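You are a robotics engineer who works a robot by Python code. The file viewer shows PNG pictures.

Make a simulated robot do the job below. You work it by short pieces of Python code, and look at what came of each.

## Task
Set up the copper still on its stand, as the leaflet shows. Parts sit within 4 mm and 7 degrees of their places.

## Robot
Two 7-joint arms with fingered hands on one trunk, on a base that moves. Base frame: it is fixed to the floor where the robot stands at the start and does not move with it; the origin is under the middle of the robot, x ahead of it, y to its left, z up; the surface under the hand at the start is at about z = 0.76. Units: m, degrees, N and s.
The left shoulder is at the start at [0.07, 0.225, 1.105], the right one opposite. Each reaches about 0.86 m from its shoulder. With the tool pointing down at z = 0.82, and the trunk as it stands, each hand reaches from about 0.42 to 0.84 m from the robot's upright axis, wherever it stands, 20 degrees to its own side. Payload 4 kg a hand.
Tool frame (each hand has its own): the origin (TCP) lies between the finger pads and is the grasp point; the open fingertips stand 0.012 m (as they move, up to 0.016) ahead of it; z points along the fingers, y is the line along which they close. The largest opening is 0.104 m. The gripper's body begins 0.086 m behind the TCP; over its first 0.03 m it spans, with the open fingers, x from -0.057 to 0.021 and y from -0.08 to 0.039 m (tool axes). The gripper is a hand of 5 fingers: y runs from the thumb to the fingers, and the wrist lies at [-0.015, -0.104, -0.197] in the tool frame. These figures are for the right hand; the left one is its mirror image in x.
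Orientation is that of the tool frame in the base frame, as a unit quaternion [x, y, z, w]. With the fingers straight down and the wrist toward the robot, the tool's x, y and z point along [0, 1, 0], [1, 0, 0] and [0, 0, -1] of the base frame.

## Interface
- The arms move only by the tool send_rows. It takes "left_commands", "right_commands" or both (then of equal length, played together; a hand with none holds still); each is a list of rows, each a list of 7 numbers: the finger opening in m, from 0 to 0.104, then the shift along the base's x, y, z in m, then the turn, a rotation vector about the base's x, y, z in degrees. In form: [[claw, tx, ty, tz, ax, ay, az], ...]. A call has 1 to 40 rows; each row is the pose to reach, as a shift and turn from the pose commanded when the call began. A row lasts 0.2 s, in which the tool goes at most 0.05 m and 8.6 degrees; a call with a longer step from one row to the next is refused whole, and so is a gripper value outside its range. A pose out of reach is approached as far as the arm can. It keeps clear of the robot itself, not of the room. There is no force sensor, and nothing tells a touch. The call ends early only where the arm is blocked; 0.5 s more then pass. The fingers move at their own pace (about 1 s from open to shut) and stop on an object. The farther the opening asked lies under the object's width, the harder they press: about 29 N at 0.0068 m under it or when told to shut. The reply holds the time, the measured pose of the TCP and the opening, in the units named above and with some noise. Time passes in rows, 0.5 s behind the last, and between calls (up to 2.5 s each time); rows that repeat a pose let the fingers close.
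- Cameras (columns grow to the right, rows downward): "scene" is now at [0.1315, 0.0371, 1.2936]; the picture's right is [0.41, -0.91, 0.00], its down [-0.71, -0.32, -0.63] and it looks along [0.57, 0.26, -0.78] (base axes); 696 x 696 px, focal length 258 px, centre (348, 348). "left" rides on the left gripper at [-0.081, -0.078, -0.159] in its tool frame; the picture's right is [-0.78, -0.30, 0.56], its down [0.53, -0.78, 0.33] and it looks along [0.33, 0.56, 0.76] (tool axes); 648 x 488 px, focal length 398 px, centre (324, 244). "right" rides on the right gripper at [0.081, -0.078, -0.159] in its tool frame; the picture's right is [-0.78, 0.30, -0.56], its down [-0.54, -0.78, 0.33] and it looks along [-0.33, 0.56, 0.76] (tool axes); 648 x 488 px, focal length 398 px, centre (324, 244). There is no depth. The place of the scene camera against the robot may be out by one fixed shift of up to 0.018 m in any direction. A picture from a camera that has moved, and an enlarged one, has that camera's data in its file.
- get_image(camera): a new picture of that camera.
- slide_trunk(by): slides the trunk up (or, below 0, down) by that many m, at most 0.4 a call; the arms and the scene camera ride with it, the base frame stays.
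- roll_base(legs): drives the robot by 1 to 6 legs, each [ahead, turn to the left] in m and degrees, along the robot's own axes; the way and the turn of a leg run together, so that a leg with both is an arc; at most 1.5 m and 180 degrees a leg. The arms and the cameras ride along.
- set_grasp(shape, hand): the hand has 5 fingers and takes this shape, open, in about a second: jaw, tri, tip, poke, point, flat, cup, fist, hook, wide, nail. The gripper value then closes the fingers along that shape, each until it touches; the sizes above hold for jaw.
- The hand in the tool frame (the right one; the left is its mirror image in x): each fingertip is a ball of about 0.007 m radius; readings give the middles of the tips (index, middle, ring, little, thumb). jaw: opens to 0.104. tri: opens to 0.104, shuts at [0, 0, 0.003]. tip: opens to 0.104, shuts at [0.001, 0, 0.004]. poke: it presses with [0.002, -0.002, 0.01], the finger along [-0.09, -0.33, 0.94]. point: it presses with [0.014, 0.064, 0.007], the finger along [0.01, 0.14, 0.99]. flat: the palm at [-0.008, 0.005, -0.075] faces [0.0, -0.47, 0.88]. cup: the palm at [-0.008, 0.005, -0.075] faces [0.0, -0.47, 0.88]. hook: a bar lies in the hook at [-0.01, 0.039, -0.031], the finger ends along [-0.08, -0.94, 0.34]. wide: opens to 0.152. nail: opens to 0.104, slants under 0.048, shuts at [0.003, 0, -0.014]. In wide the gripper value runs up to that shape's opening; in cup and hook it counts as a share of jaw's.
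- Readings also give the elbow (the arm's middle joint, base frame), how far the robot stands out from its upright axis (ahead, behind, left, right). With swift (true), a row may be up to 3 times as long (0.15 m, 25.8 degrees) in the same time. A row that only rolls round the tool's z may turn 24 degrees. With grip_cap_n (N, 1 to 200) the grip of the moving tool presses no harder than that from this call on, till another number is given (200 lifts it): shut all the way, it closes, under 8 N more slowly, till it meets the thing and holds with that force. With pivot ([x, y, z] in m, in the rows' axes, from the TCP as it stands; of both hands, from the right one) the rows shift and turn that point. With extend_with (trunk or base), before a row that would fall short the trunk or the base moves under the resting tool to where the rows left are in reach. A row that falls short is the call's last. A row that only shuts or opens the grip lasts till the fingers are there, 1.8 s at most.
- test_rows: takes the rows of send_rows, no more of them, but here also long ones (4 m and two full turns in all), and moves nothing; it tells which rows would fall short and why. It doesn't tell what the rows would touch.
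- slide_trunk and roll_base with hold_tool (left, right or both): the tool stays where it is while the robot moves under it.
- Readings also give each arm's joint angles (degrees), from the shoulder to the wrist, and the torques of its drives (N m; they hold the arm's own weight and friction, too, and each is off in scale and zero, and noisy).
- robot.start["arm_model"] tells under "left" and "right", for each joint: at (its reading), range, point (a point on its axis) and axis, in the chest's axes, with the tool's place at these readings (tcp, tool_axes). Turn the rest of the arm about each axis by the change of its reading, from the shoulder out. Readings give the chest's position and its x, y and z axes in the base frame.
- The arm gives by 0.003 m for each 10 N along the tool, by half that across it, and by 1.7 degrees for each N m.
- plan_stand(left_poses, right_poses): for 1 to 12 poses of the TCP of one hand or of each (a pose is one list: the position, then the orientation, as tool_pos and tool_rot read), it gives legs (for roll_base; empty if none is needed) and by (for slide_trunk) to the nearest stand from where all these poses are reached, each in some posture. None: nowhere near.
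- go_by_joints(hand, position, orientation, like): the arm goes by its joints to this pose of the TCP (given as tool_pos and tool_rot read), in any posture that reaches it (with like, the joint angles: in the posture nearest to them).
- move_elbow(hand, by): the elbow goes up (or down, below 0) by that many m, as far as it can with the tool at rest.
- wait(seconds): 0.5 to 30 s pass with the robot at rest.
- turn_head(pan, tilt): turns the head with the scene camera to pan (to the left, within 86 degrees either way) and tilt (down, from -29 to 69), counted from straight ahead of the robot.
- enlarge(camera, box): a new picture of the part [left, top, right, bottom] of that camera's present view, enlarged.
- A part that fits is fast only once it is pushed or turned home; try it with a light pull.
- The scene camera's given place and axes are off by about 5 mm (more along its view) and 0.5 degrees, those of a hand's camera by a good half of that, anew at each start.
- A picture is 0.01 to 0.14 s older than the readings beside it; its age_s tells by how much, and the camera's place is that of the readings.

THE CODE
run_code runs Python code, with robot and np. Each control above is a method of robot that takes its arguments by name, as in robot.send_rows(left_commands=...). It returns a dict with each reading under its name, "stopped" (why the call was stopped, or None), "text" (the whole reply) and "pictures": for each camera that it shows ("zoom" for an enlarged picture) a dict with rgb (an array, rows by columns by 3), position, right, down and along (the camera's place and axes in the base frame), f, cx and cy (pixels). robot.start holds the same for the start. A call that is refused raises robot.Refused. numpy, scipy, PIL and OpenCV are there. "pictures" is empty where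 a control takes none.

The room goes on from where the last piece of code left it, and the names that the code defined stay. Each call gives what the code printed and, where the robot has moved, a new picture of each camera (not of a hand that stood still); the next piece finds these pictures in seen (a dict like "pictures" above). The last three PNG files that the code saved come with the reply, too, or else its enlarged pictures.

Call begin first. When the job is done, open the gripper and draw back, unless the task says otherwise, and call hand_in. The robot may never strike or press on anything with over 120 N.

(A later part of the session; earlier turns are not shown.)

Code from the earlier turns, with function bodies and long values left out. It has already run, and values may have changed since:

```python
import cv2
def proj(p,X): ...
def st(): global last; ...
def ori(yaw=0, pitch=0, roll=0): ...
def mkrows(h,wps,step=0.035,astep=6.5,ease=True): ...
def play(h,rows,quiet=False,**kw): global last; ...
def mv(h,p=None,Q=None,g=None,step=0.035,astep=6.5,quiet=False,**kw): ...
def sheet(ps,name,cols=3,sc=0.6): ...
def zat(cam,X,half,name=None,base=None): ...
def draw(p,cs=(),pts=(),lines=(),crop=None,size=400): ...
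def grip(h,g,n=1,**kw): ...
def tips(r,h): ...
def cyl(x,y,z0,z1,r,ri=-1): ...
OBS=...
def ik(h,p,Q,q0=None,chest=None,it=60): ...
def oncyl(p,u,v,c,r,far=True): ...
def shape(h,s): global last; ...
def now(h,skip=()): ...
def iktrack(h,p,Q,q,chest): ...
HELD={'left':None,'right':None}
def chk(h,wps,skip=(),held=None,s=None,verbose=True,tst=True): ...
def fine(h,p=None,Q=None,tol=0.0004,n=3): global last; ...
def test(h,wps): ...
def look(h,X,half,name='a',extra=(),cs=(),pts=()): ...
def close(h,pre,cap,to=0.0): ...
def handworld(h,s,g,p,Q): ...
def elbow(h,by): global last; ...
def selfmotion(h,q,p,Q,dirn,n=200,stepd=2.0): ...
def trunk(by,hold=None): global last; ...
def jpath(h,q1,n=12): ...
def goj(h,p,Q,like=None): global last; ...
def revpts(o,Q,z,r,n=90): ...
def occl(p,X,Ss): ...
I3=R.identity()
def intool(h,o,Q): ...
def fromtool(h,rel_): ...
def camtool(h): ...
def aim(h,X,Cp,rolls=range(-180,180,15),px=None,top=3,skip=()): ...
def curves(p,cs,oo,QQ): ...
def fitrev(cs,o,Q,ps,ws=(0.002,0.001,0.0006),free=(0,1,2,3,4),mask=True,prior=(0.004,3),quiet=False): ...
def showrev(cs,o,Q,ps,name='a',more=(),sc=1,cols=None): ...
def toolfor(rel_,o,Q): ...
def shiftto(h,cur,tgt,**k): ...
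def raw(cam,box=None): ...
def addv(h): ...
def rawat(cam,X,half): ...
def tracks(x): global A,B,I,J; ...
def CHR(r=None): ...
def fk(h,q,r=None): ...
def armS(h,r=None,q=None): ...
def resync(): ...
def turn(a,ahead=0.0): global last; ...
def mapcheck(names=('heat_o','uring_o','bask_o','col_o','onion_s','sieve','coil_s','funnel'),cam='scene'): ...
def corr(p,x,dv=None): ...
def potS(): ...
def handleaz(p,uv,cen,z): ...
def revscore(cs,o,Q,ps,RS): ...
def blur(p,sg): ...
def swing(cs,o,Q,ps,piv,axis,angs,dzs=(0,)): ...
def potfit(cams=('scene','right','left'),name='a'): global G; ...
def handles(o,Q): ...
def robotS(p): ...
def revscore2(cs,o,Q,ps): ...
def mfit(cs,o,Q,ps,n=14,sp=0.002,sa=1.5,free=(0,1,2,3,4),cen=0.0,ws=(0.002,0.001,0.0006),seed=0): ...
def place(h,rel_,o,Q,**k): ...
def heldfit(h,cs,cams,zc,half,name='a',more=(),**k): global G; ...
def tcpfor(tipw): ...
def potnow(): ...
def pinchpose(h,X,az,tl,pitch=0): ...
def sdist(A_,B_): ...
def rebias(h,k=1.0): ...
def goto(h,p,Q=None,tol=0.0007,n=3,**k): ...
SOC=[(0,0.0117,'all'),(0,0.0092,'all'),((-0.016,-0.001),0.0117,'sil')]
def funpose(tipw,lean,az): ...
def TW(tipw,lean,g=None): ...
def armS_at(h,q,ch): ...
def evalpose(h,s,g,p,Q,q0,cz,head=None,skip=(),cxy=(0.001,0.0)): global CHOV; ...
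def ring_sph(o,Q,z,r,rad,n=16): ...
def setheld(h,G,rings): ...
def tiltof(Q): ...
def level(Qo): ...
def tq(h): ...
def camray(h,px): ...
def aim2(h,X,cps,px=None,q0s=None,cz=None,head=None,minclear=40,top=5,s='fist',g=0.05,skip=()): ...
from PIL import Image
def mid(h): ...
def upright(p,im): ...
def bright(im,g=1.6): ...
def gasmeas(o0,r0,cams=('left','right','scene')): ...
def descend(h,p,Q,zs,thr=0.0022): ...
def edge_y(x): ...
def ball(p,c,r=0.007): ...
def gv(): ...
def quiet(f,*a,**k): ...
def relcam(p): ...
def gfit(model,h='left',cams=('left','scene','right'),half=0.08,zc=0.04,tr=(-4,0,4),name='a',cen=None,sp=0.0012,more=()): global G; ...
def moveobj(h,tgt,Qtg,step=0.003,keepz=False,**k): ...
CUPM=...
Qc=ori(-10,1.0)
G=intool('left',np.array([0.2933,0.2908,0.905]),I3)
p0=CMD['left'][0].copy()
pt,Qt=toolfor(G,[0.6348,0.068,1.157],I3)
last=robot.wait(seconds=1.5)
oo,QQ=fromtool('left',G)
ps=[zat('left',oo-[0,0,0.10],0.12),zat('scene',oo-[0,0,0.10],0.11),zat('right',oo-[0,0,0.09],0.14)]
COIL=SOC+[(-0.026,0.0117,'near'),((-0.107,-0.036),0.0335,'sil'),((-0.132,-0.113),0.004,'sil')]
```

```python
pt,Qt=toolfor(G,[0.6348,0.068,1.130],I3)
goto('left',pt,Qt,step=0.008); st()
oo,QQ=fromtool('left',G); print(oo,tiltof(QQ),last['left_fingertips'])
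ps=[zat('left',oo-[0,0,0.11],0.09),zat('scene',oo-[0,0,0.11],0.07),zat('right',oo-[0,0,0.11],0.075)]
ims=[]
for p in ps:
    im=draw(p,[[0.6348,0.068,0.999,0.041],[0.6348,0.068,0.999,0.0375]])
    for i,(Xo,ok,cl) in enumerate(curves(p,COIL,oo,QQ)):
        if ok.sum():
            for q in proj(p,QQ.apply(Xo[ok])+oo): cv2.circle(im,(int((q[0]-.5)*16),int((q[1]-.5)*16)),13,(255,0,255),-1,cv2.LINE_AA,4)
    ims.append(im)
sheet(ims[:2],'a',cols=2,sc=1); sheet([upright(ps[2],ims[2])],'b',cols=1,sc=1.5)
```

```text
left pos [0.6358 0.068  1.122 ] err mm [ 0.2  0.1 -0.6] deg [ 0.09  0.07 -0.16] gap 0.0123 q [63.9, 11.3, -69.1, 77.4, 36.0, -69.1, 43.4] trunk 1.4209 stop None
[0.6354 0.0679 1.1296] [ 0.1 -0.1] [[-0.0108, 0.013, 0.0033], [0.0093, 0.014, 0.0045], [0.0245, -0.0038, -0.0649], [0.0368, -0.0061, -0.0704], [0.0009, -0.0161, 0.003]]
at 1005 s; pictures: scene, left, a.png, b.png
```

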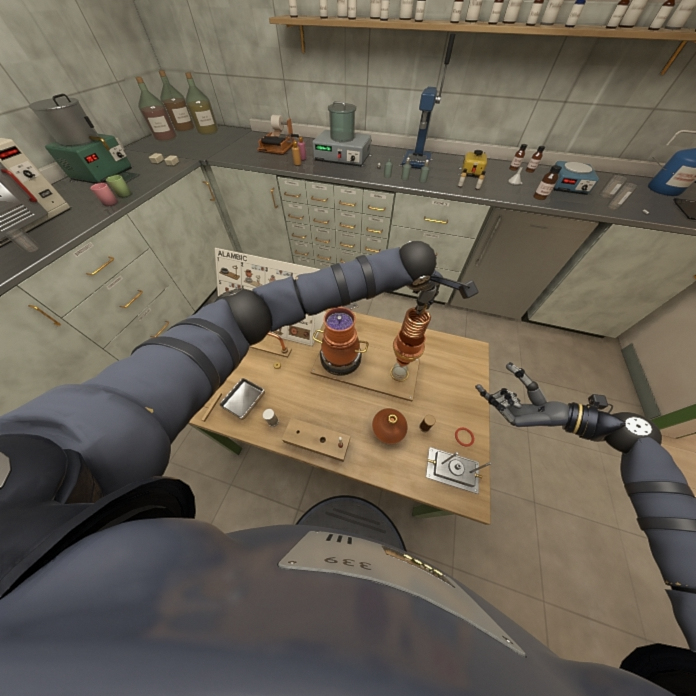

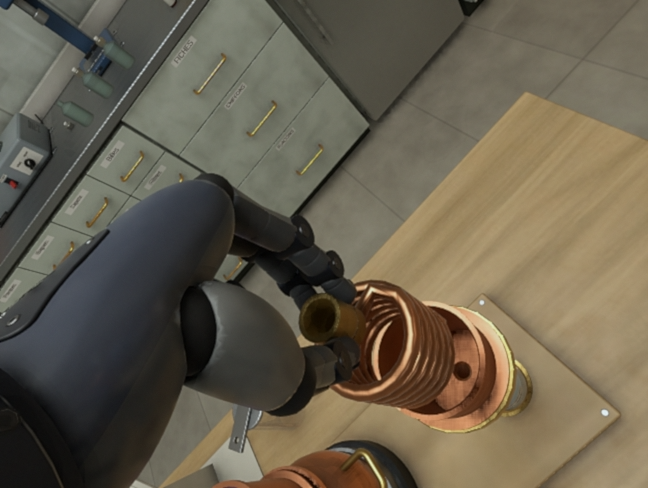

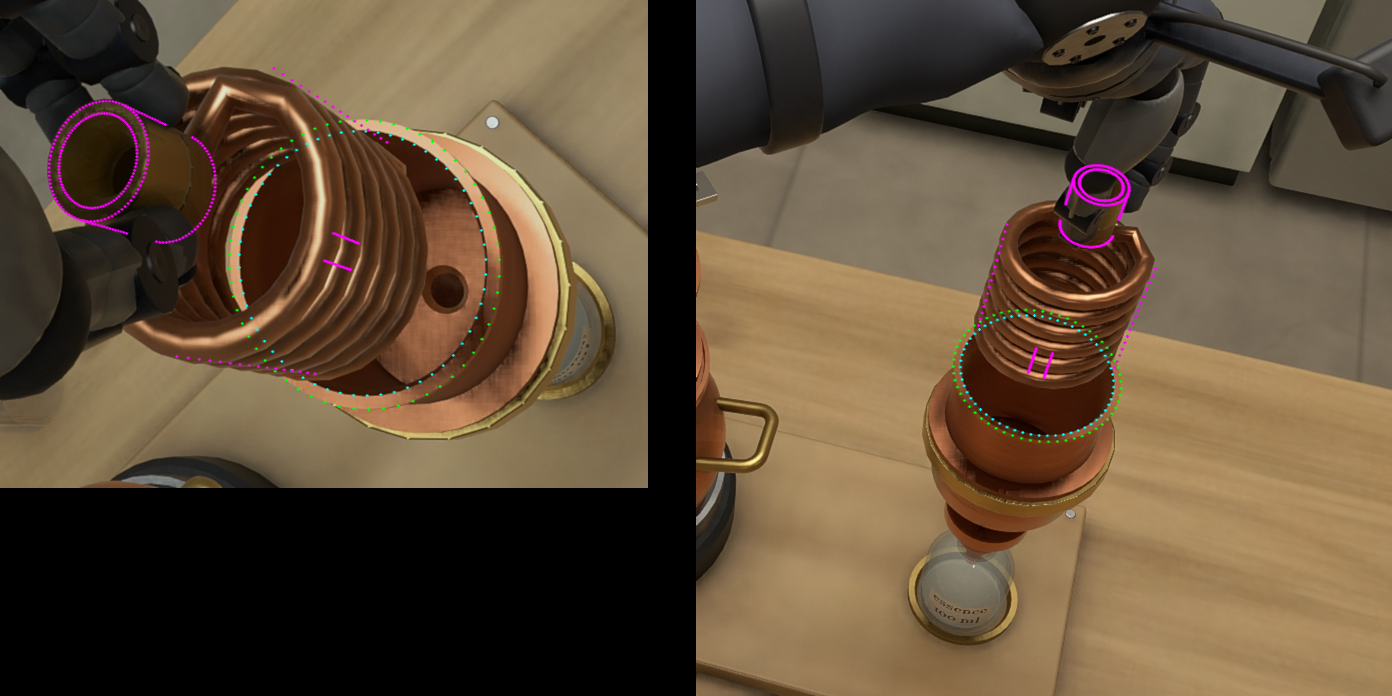

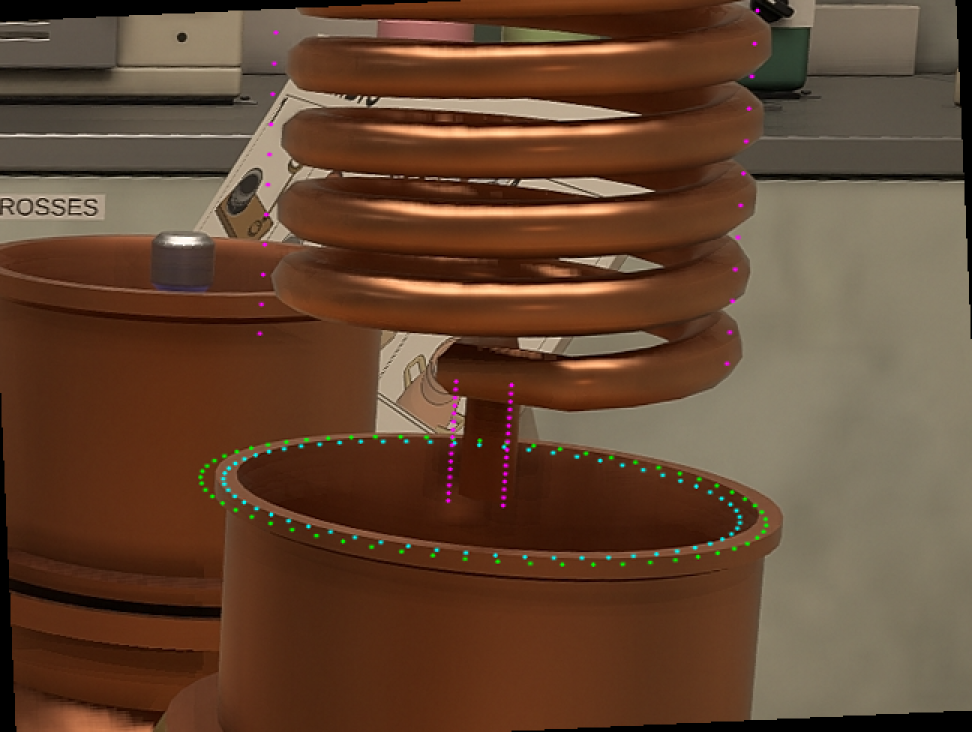

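```python
def view3(model,cs,half=(0.09,0.07,0.075),dz=-0.05):
    oo,QQ=fromtool('left',G); print(oo,tiltof(QQ),last['left_fingertips'])
    ps=[zat(c,oo+[0,0,dz],hf) for c,hf in zip(('left','scene','right'),half)]
    ims=[]
    for p in ps:
        im=draw(p,cs)
        for i,(Xo,ok,cl) in enumerate(curves(p,model,oo,QQ)):
            if ok.sum():
                for q in proj(p,QQ.apply(Xo[ok])+oo): cv2.circle(im,(int((q[0]-.5)*16),int((q[1]-.5)*16)),13,(255,0,255),-1,cv2.LINE_AA,4)
        ims.append(im)
    sheet([ims[0],ims[1],upright(ps[2],ims[2])],'a',cols=3,sc=0.85)
    return ps
CUPC=[[0.6348,0.068,0.999,0.041],[0.6348,0.068,0.999,0.0375]]
pb,Qt=toolfor(G,[0.6348,0.068,1.026],I3)
descend('left',pb,Qt,[0.094,0.084,0.07,0.055,0.04,0.026],thr=0.003)
ps=view3(COIL,CUPC)
```

```text
dz 0.094 err [ 1.4 -0.6 -0.7] tq [18.3 -1.7  8.5  3.5 -0.6  1.   0.1] mid [0.6343 0.0618 1.1088]
dz 0.084 err [ 0.6 -1.8 -0.8] tq [18.1 -3.1  8.4  3.2 -0.6  1.  -0. ] mid [0.6334 0.0619 1.0984]
dz 0.07 err [-0.2 -1.6  0. ] tq [18.  -1.8  8.2  3.5 -0.7  0.8  0. ] mid [0.6332 0.0627 1.085 ]
dz 0.055 err [ 0.3 -0.   0.3] tq [18.1 -2.1  8.2  3.6 -0.6  0.9  0. ] mid [0.6337 0.0643 1.0703]
dz 0.04 err [ 0.6 -0.9  0.1] tq [18.  -3.2  8.   3.4 -0.6  1.   0. ] mid [0.634  0.0634 1.0551]
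dz 0.026 err [ 1.  -0.2 -0.4] tq [18.6 -3.2  8.1  3.2 -0.5  1.  -0. ] mid [0.6344 0.0641 1.0406]
[0.6358 0.0678 1.0516] [ 0.2 -0. ] [[-0.0083, 0.0123, 0.0039], [0.0093, 0.014, 0.0045], [0.0245, -0.0038, -0.0649], [0.0368, -0.0061, -0.0704], [0.0005, -0.0155, 0.0032]]
at 1014 s; pictures: scene, left, a.png
```

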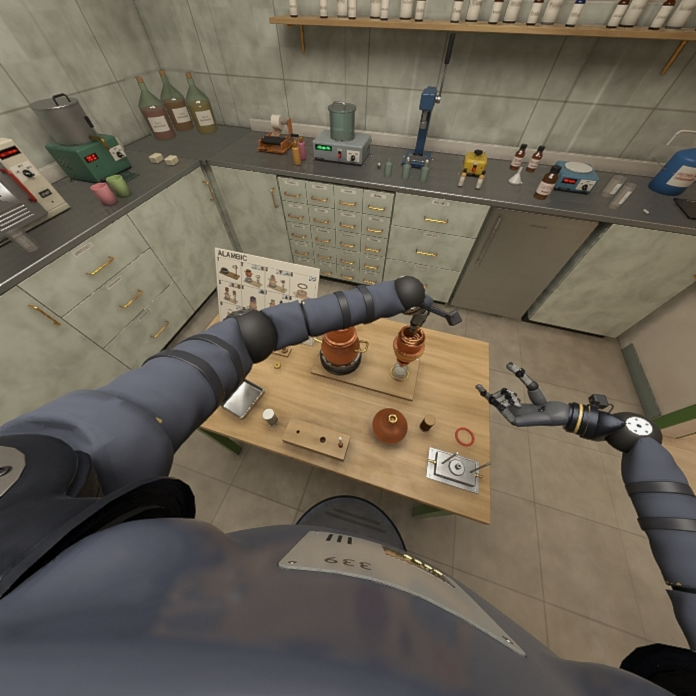

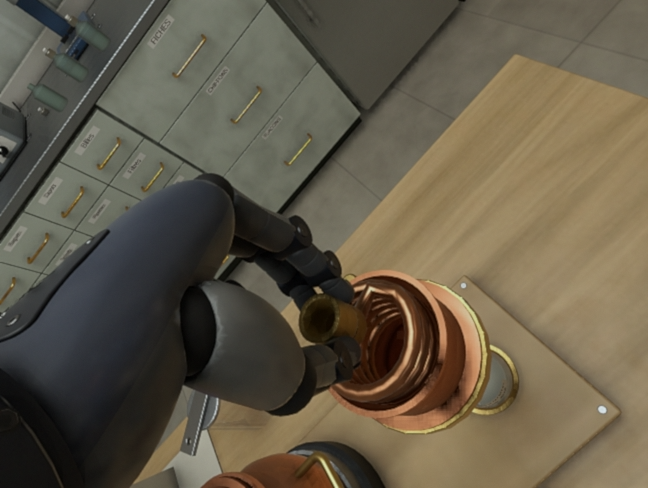

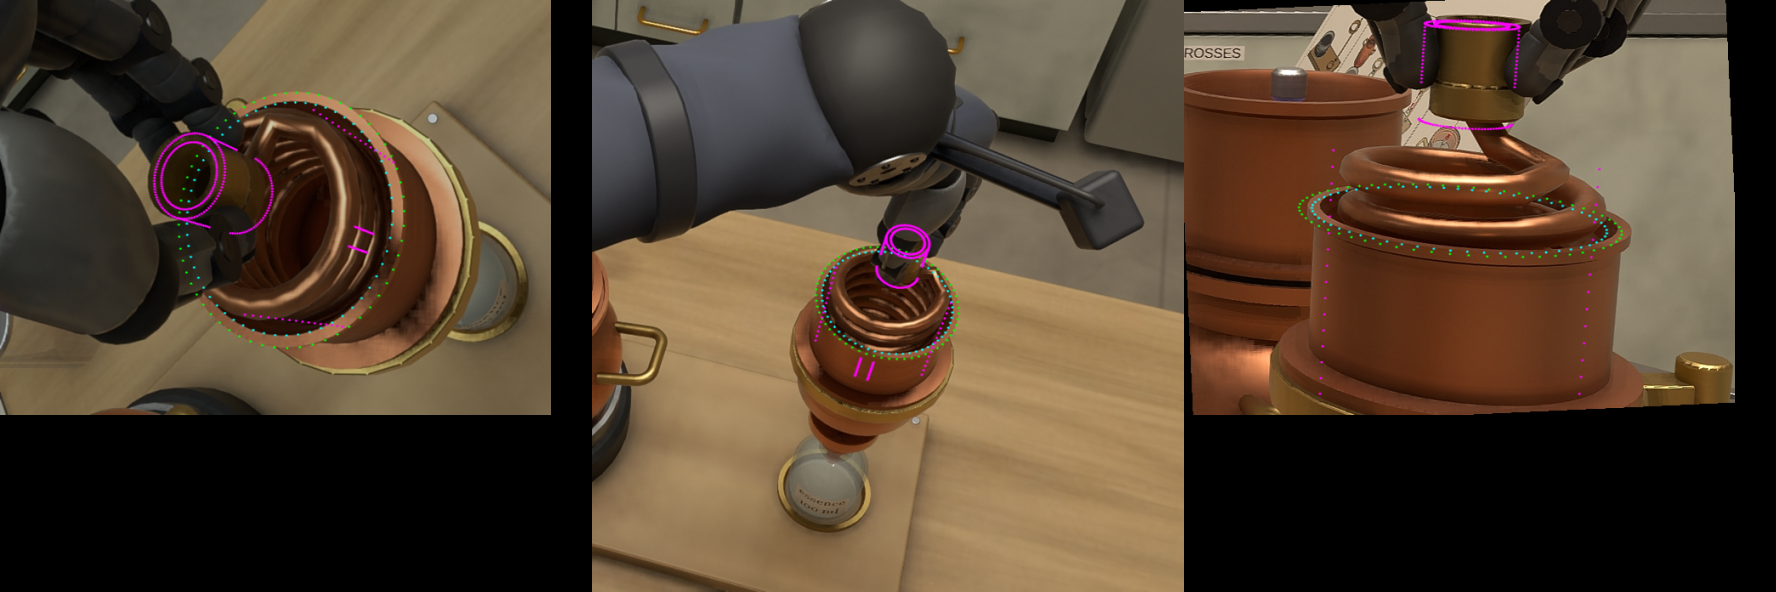

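```python
pb2=pb+[-0.0008,0.0003,0]
descend('left',pb2,Qt,[0.021,0.017,0.013,0.009,0.006,0.003],thr=0.0025)
ps=view3(COIL,CUPC,dz=-0.03)
q=zat('right',[0.6348,0.068,0.9],0.05); sheet([upright(q,q['rgb'])],'b',cols=1,sc=1)
```

```text
dz 0.021 err [ 0.4 -1.  -0.5] tq [17.8 -2.3  8.   3.4 -0.6  1.   0. ] mid [0.633  0.0636 1.0355]
dz 0.017 err [1.  0.5 0. ] tq [18.2 -3.6  8.   3.3 -0.6  1.  -0. ] mid [0.6336 0.0651 1.032 ]
dz 0.013 err [ 0.5 -0.1  0.3] tq [18.  -3.5  7.9  3.7 -0.6  1.   0. ] mid [0.6331 0.0645 1.0283]
dz 0.009 err [ 0.7 -1.4  0. ] tq [18.  -3.5  7.7  3.8 -0.6  1.   0. ] mid [0.6333 0.0632 1.024 ]
dz 0.006 err [ 0.1 -1.  -0.1] tq [18.  -2.3  7.7  3.4 -0.4  0.9  0. ] mid [0.6327 0.0636 1.0209]
dz 0.003 err [-0.6 -0.4 -0.7] tq [18.  -3.6  7.7  3.6 -0.6  1.   0. ] mid [0.632  0.0638 1.0176]
[0.6334 0.0679 1.0283] [ 0.2 -0. ] [[-0.0092, 0.0124, 0.0033], [0.0093, 0.014, 0.0045], [0.0245, -0.0038, -0.0649], [0.0368, -0.0061, -0.0704], [0.0005, -0.0155, 0.0032]]
at 1018 s; pictures: scene, left, a.png, b.png
```

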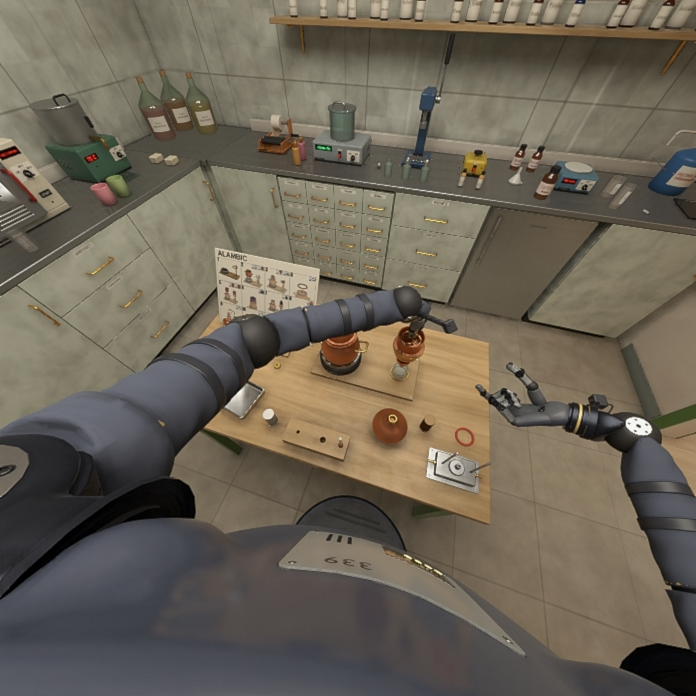

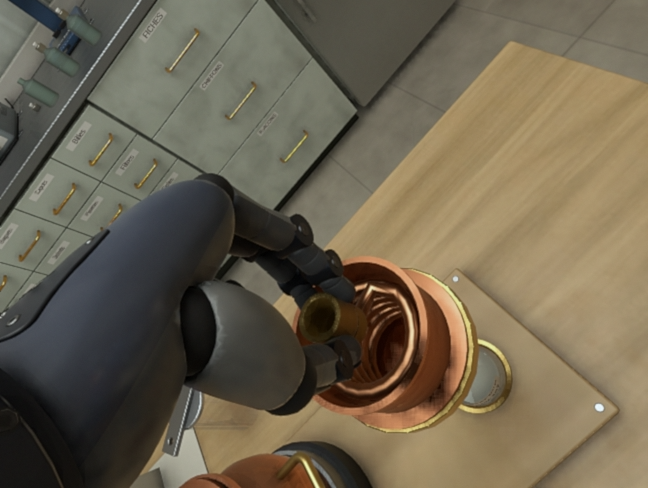

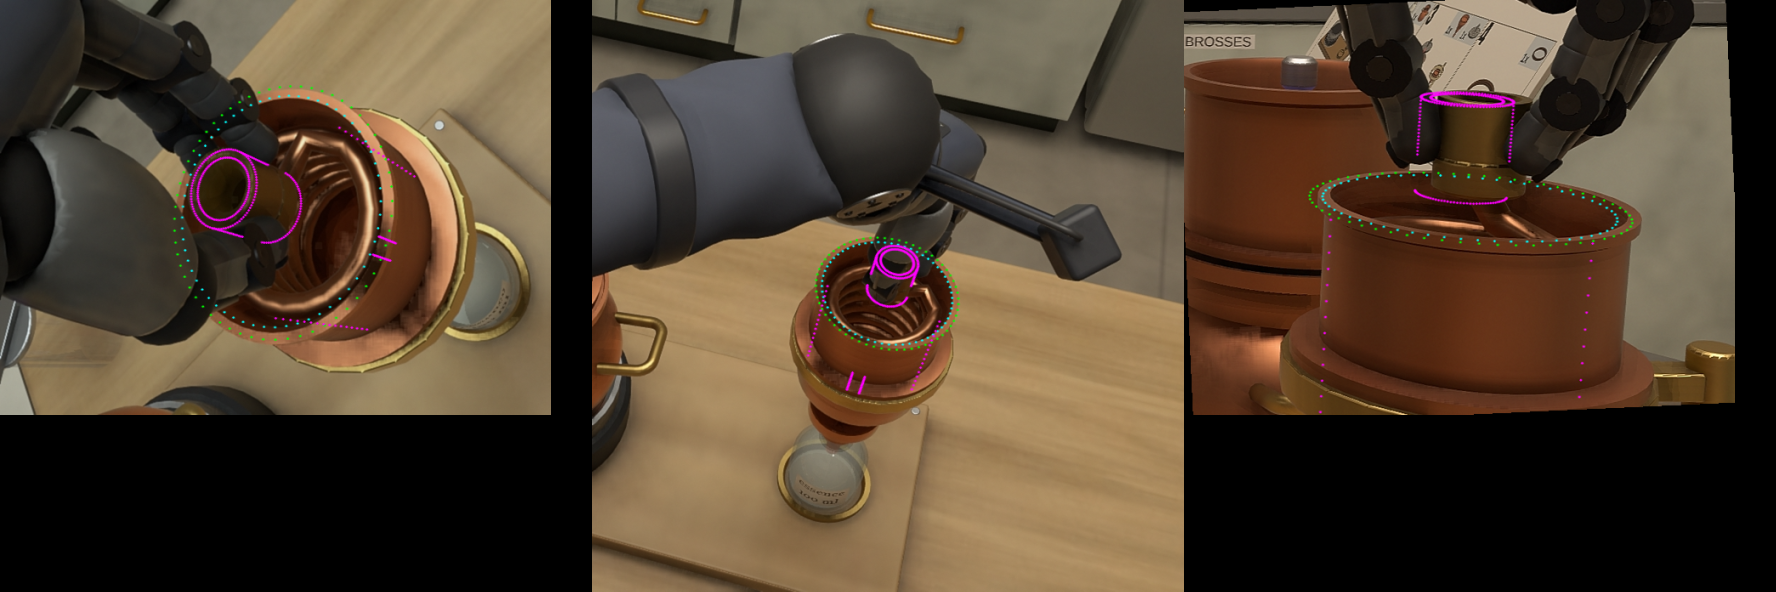

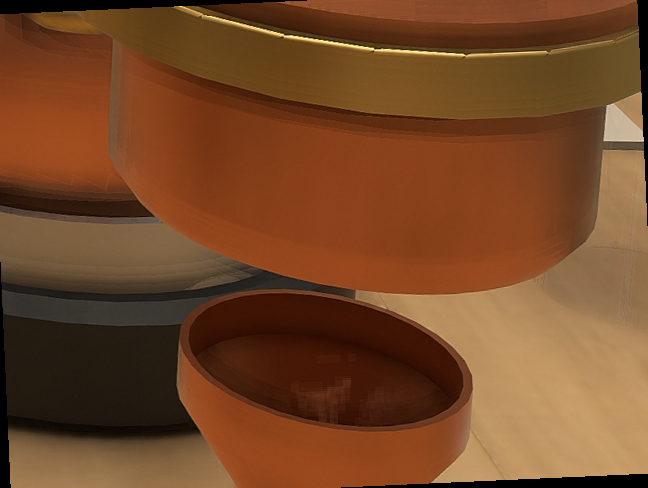

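```python
descend('left',pb2,Qt,[0.001,-0.001,-0.003,-0.005],thr=0.002)
ps=view3(COIL,CUPC,dz=-0.02,half=(0.07,0.06,0.06))
```

```text
dz 0.001 err [ 1.3 -1.8 -1.2] tq [17.7 -3.8  7.7  3.6 -0.5  1.   0. ] mid [0.6339 0.0624 1.0151]
dz -0.001 err [-0.2 -0.9  0.1] tq [17.1 -1.7  7.2  3.3 -0.5  0.6  0. ] mid [0.6324 0.0633 1.0144]
dz -0.003 err [-0.2 -1.3  1.6] tq [15.  -2.9  5.9  2.4 -0.4  0.5  0. ] mid [0.6324 0.0629 1.0139]
dz -0.005 err [ 0.7 -0.9  3.7] tq [13.2 -0.6  5.   2.1 -0.3  0.  -0. ] mid [0.6333 0.0633 1.014 ]
[0.6347 0.0674 1.0247] [-0.2  0. ] [[-0.0092, 0.0124, 0.0033], [0.0093, 0.014, 0.0045], [0.0245, -0.0038, -0.0649], [0.0368, -0.0061, -0.0704], [0.0005, -0.0155, 0.0032]]
at 1020 s; pictures: scene, left, a.png
```

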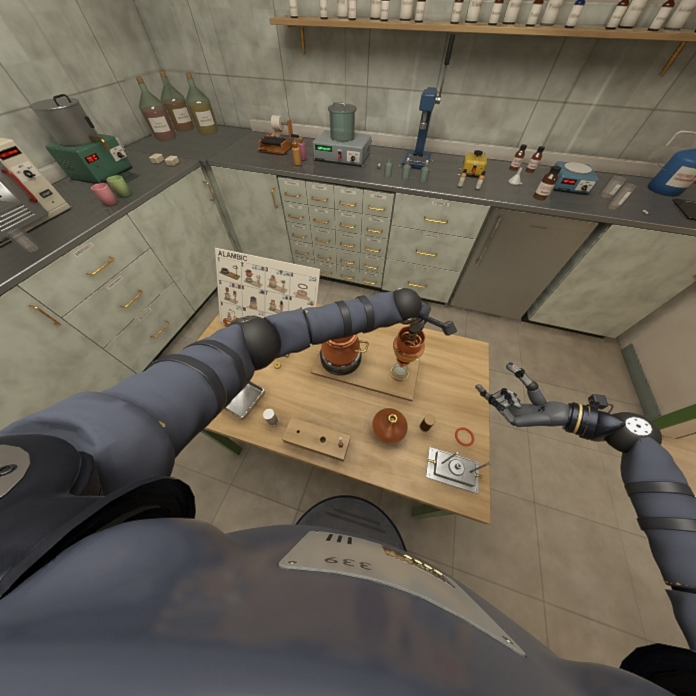

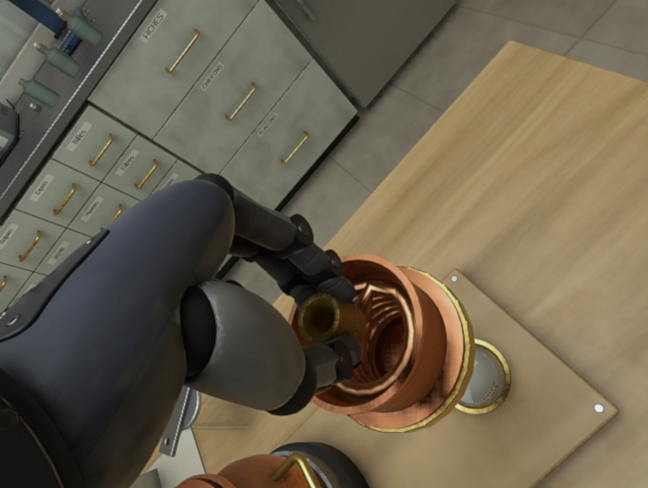

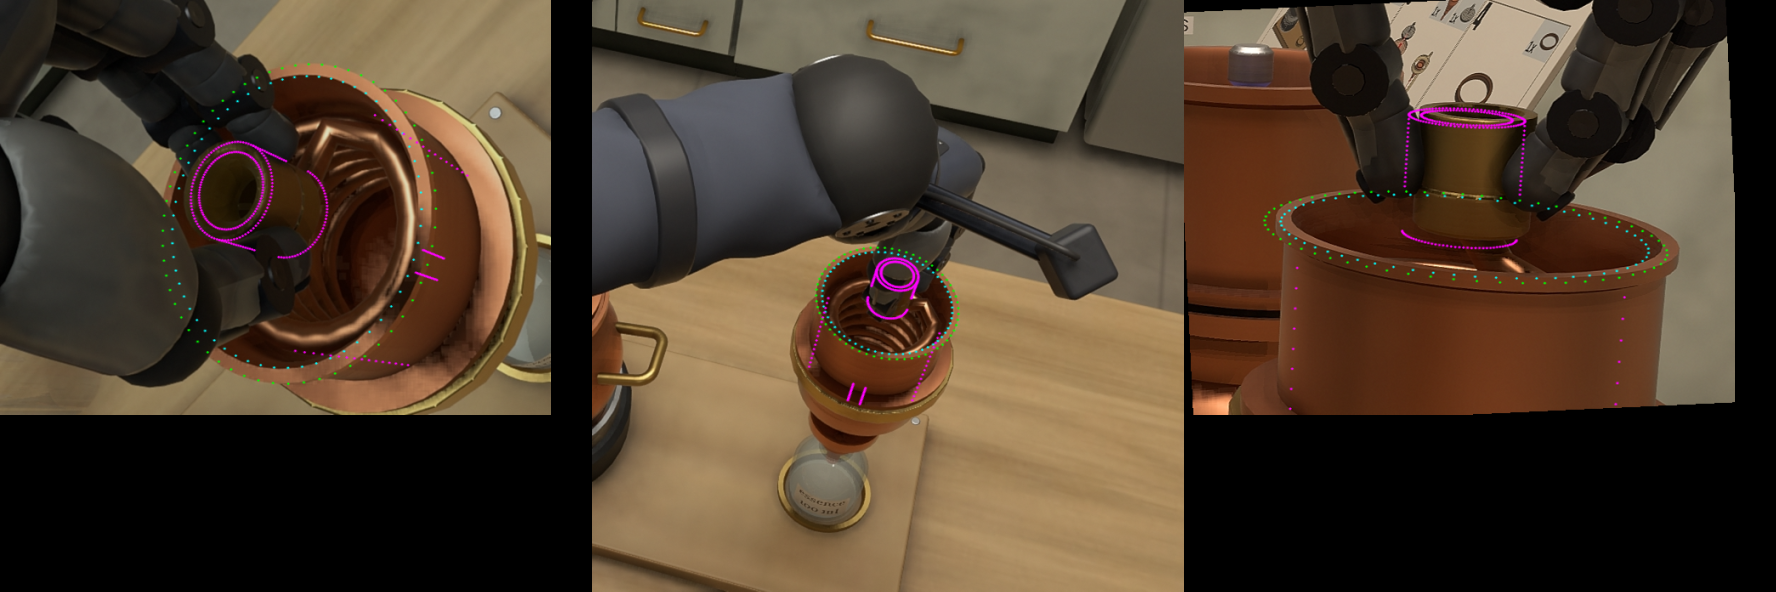

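```python
mv('left',pb2+[0,0,-0.0018],Qt,step=0.002); print(tq('left'))
grip('left',0.02,n=1,grip_cap_n=3)
grip('left',0.03,n=2); grip('left',0.042,n=2); st(); print(last['left_fingertips'])
mv('left',pb2+[0,0,0.06],Qt,step=0.012)
HELD['left']=None
OBS['coil']=[cyl(0.6348,0.068,0.913,0.995,0.0335),cyl(0.6348,0.068,0.99,1.026,0.0117)]
X=np.array([0.6348,0.068,1.0255])
ps=[zat(c,X-[0,0,0.015],0.06) for c in ('left','scene','right')]
for p in ps:
    o1,_=quiet(mfit,SOC,X,I3,[p],4,0.001,0.5,(0,1)); o2,_=quiet(mfit,CUPM,np.array([0.6348,0.068,0.909]),I3,[p],4,0.001,0.5,(0,1)); print(p['cam'],o1,o2)
o,Q=mfit(SOC,X,I3,ps,n=6,sp=0.001,sa=0.5,free=(0,1,2))
o2,Q2=mfit(CUPM,np.array([0.6348,0.068,0.909]),I3,ps,n=6,sp=0.001,sa=0.5,free=(0,1,2))
showrev(SOC,o,Q,ps,'a',more=[[o2[0],o2[1],o2[2]+0.09,0.041]])
```

```text
left pos [0.6349 0.0672 1.0171] err mm [ 0.1 -1.   0.3] deg [0.09 0.07 0.  ] gap 0.0125 q [56.5, 9.1, -73.3, 67.5, 29.9, -56.5, 44.4] trunk 1.4199 stop None
[16.83 -2.79  6.87  2.75 -0.46  0.56 -0.03]
[[-0.0085, 0.0276, 0.0038], [0.0083, 0.0282, 0.0042], [0.0249, -0.0066, -0.0547], [0.0362, -0.0081, -0.0624], [0.0003, -0.0291, 0.0028]]
left pos [0.6355 0.0675 1.0794] err mm [ 0.7 -0.7  0.8] deg [ 0.09  0.07 -0.16] gap 0.0406 q [61.2, 11.0, -71.7, 74.5, 33.7, -64.1, 44.5] trunk 1.4197 stop None
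left [0.6348 0.0689 1.0255] [0.6346 0.0683 0.909 ]
scene [0.6353 0.0688 1.0255] [0.6354 0.068  0.909 ]
right [0.6369 0.0735 1.0255] [0.6367 0.0738 0.909 ]
5.491 [0.6346 0.0688 1.0262] axis [0. 0.]
5.487 [0.6346 0.0688 1.0262] axis [0. 0.]
5.486 [0.6346 0.0688 1.0262] axis [0. 0.]
4.656 [0.6342 0.068  0.9104] axis [0. 0.]
4.647 [0.6343 0.0681 0.9103] axis [0. 0.]
4.638 [0.6343 0.0681 0.9102] axis [0. 0.]
at 1028 s; pictures: scene, left, a.png
```

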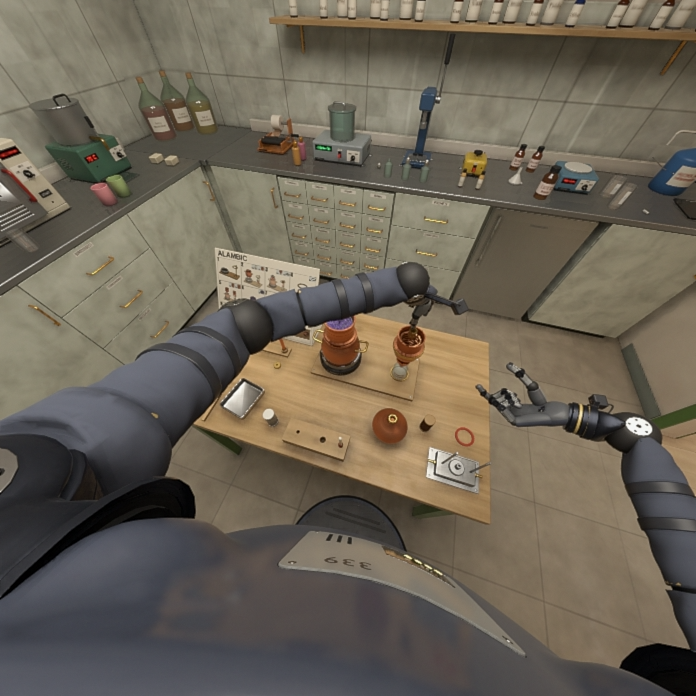

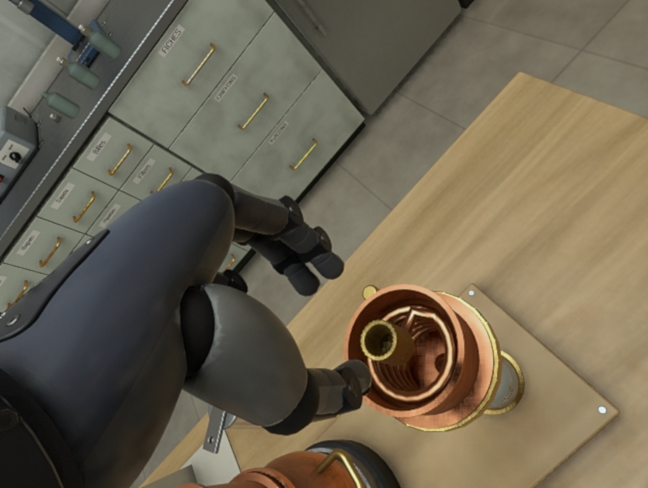

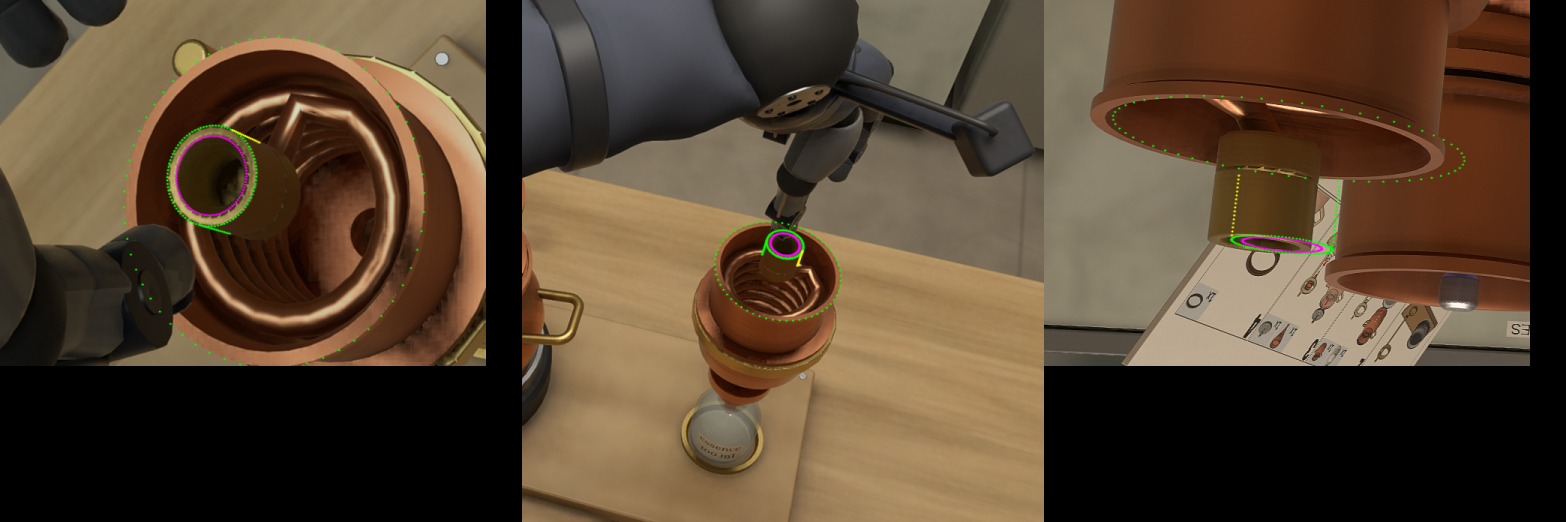

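```python
print(OBS['onion'])
Qo_=ori(-15,1.0)
chk('left',[([0.62,0.066,1.11],Qc,0.05),([0.50,0.045,1.06],Qo_,0.05),([0.43,0.0364,0.93],Qo_,0.05),([0.43,0.0364,0.853],Qo_,0.042)])
play('left',mkrows('left',[([0.62,0.066,1.11],Qc,0.05),([0.50,0.045,1.06],Qo_,0.05),([0.43,0.0364,0.93],Qo_,0.05)]),quiet=True); st()
X0=np.array([0.4299,0.0364,0.8592])
ps=[zat('left',X0-[0,0,0.04],0.09),zat('scene',X0-[0,0,0.04],0.08),zat('right',X0-[0,0,0.04],0.09)]
showrev(SOC,X0,I3,ps,'a')
sheet([upright(ps[2],ps[2]['rgb'])],'b',cols=1,sc=1.5)
```

```text
[('cyl', 0.4299, 0.0364, 0.761, 0.815, 0.057, -1), ('cyl', 0.4299, 0.0364, 0.815, 0.828, 0.042, -1), ('cyl', 0.4299, 0.0364, 0.828, 0.838, 0.022, -1), ('cyl', 0.4299, 0.0364, 0.761, 0.8605, 0.012, -1)]
[0.62  0.066 1.11 ] hand [(60, 'coil'), (84, 'cup'), (126, 'post')] arm [(237, 'coil')] held [] ik 0.0 [ 63  13 -71  81  35 -69  46]
[0.5   0.045 1.06 ] hand [(57, 'coil'), (70, 'cup'), (108, 'uring')] arm [(254, 'coil')] held [] ik 0.0 [ 52  20 -77 104  25 -74  56]
[0.43  0.036 0.93 ] hand [(62, 'onion'), (74, 'cup'), (83, 'coil')] arm [(218, 'thermo')] held [] ik 0.0 [ 38  21 -85  99   6 -64  65]
[0.43  0.036 0.853] hand [(6, 'onion'), (70, 'brown'), (81, 'table')] arm [(148, 'thermo')] held [] ik 0.0 [ 34  18 -87  85   0 -53  68]
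every row is in reach
at 1032 s; pictures: scene, left, a.png, b.png
```

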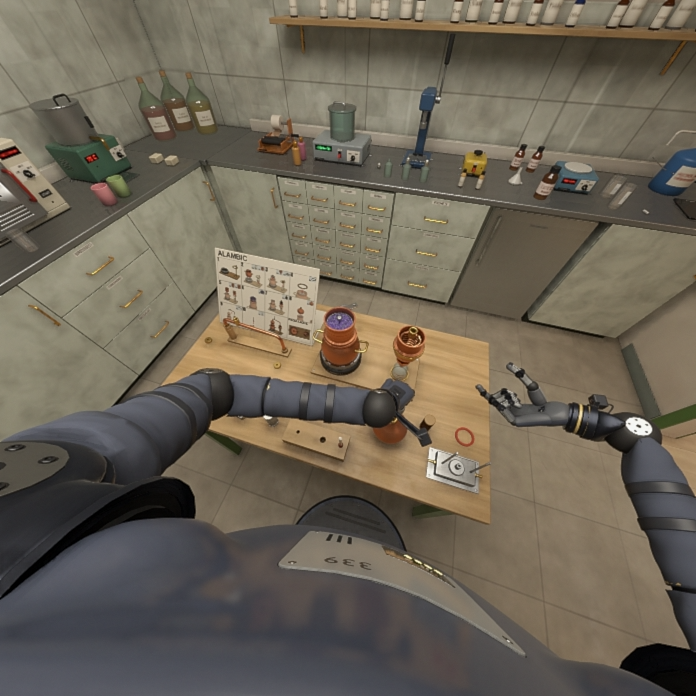

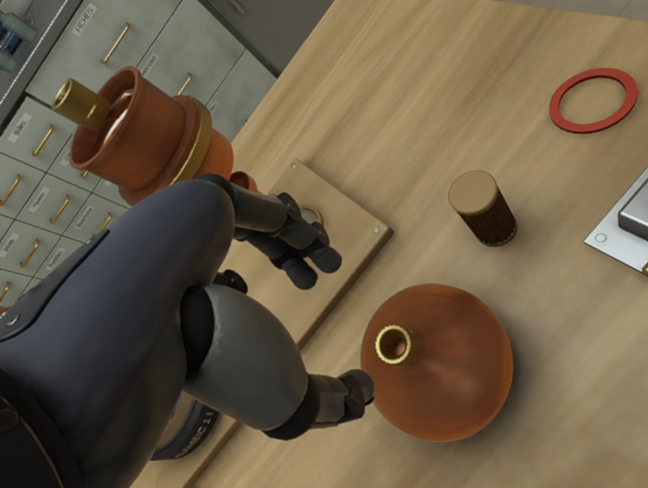

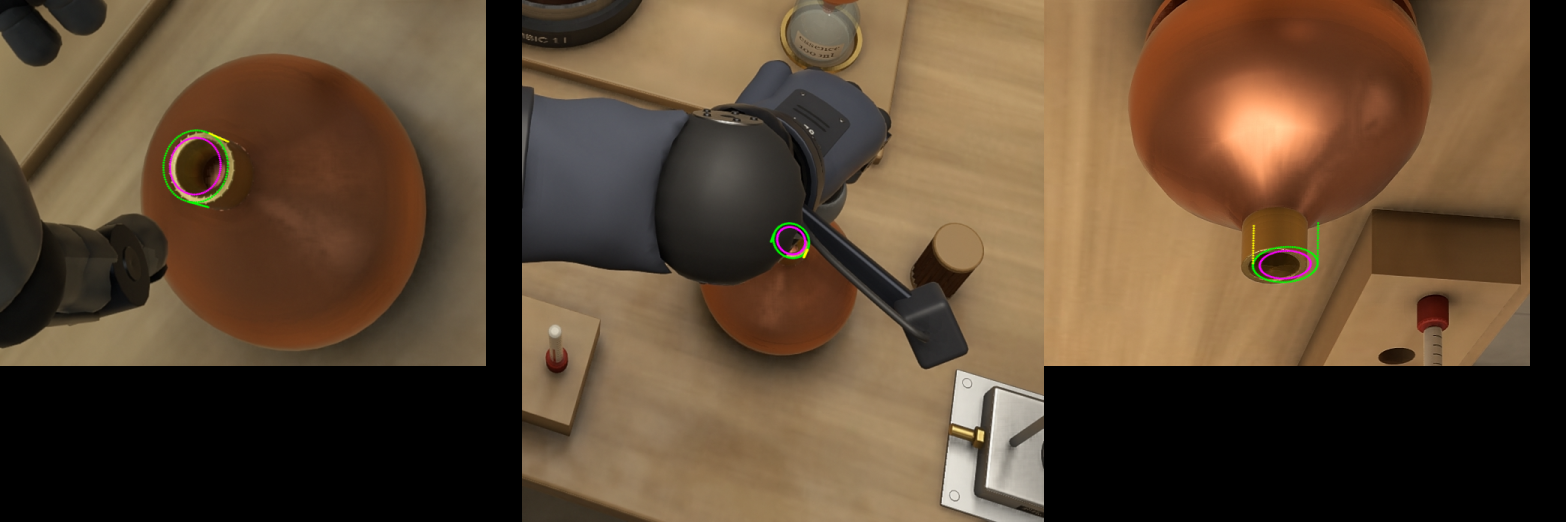

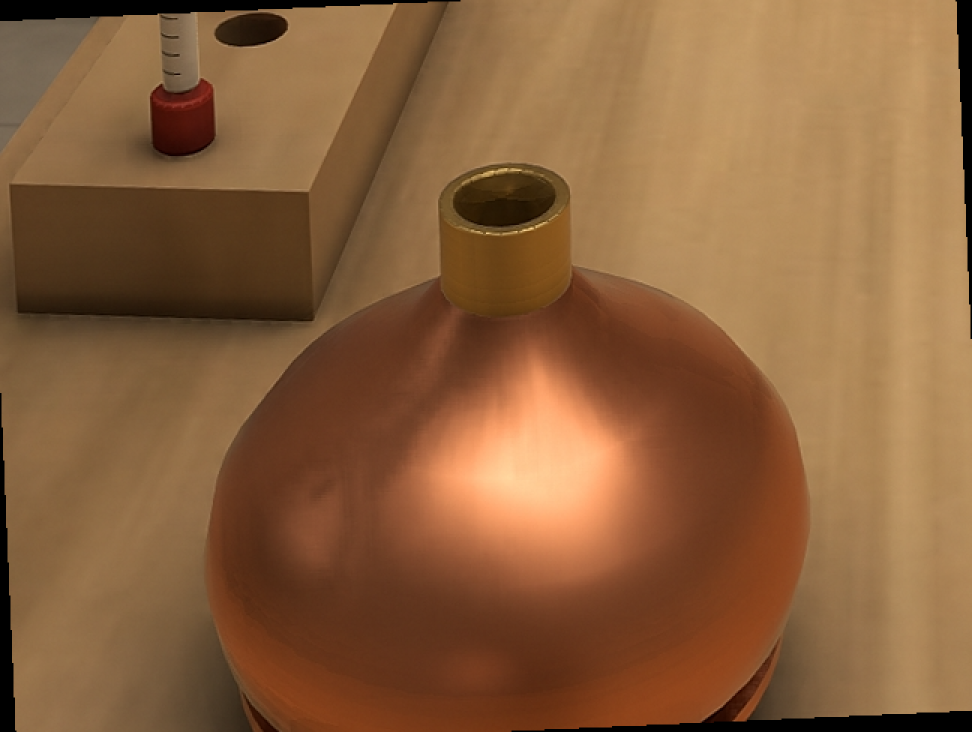

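```python
pA=zat('left',X0-[0,0,0.01],0.035)
mv('left',[0.43,0.0355,0.878],Qo_,0.045,step=0.015); st()
pB=zat('left',X0-[0,0,0.01],0.035)
for pp in ([pA],[pB]):
    o,Q=quiet(mfit,SOC,X0,I3,pp,8,0.002,0.5,(0,1)); print(o)
o,Q=mfit(SOC,X0,I3,[pA,pB],n=10,sp=0.002,sa=0.5,free=(0,1,2))
showrev(SOC+[(-0.019,0.0117,'near')],o,Q,[pA,pB],'a')
```

```text
left pos [0.4302 0.0347 0.8777] err mm [ 0.2 -0.8 -0.3] deg [ 0.2  -0.09  0.3 ] gap 0.0452 q [34.8, 18.4, -86.2, 90.0, 1.4, -57.4, 66.5] trunk 1.4197 stop None
[0.4285 0.035  0.8592]
[0.4291 0.0362 0.8592]
4.124 [0.4277 0.0351 0.8608] axis [0. 0.]
4.102 [0.4279 0.0352 0.8605] axis [0. 0.]
4.1 [0.4278 0.0352 0.8605] axis [0. 0.]
at 1034 s; pictures: scene, left, a.png
```

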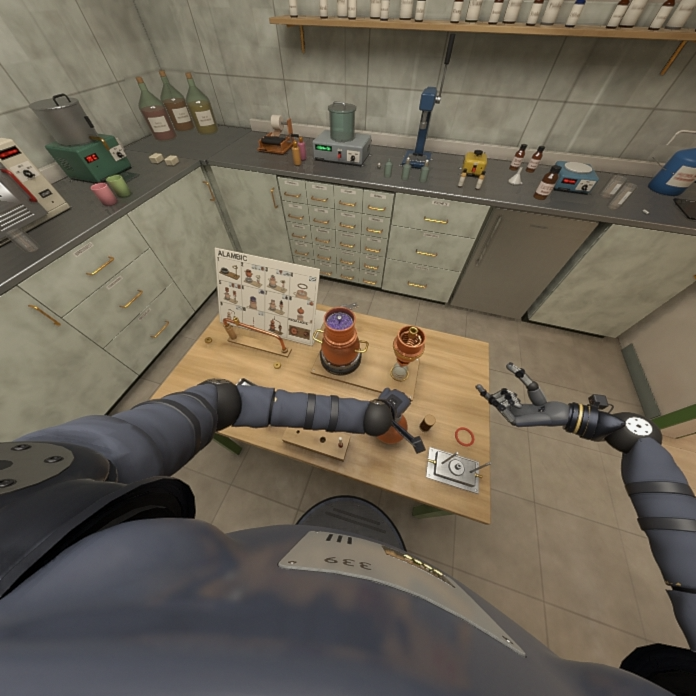

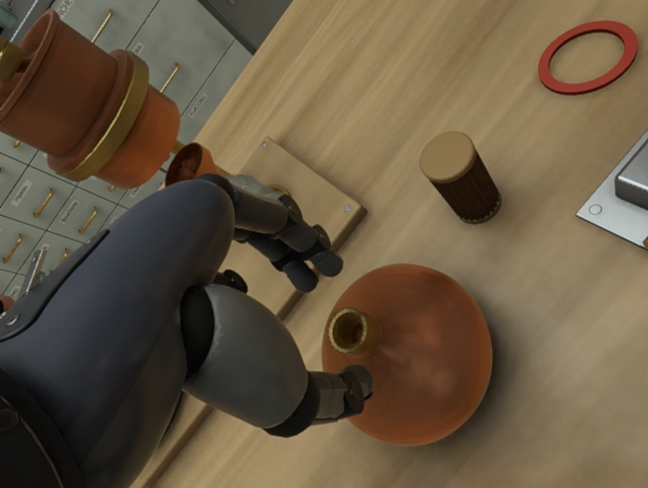

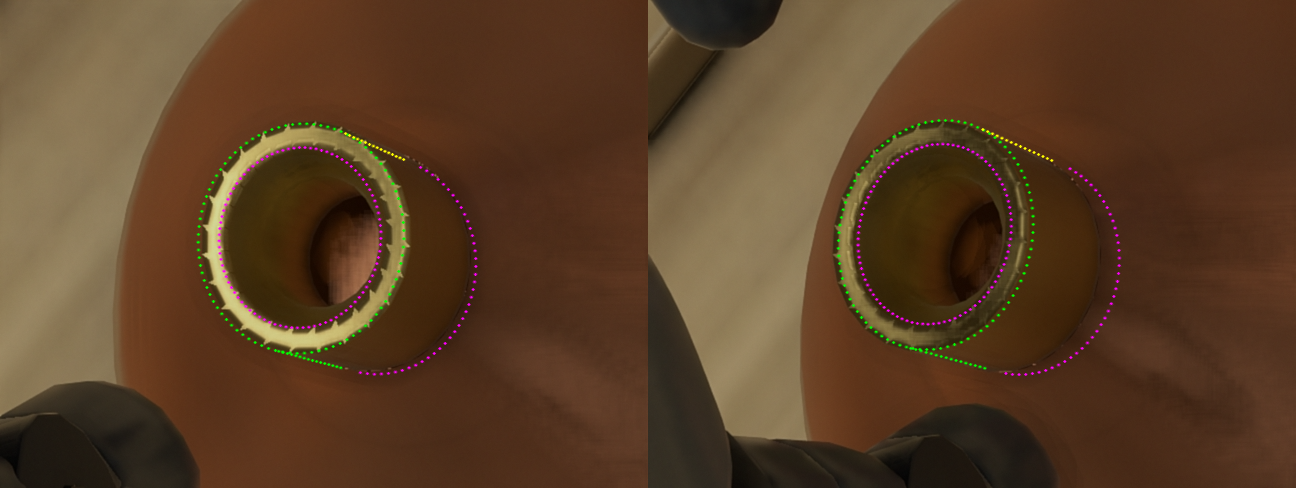

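```python
goto('left',[0.4289,0.0356,0.8535],Qo_,step=0.008,g=0.04); st()
t=tips(last,'left'); print(t[[0,1,4]], 'centre',(t[4]+(t[0]+t[1])/2)/2)
pB=zat('left',X0-[0,0,0.01],0.035)
o,Q=quiet(mfit,SOC,np.array([0.4287,0.0357,0.860]),I3,[pB],8,0.002,0.5,(0,1)); print(o)
showrev(SOC+[(-0.017,0.0117,'near')],o,Q,[pB],'a')
```

```text
left pos [0.4288 0.0352 0.8534] err mm [-0.1 -0.4 -0.1] deg [ 0.2  -0.09  0.37] gap 0.0404 q [33.0, 17.1, -86.2, 85.2, -0.8, -53.8, 67.3] trunk 1.4197 stop None
[[0.4521 0.0194 0.85  ]
 [0.4581 0.0358 0.8501]
 [0.4003 0.0421 0.85  ]] centre [0.4277 0.0349 0.85  ]
[0.4293 0.0357 0.86  ]
at 1036 s; pictures: scene, left, a.png
```

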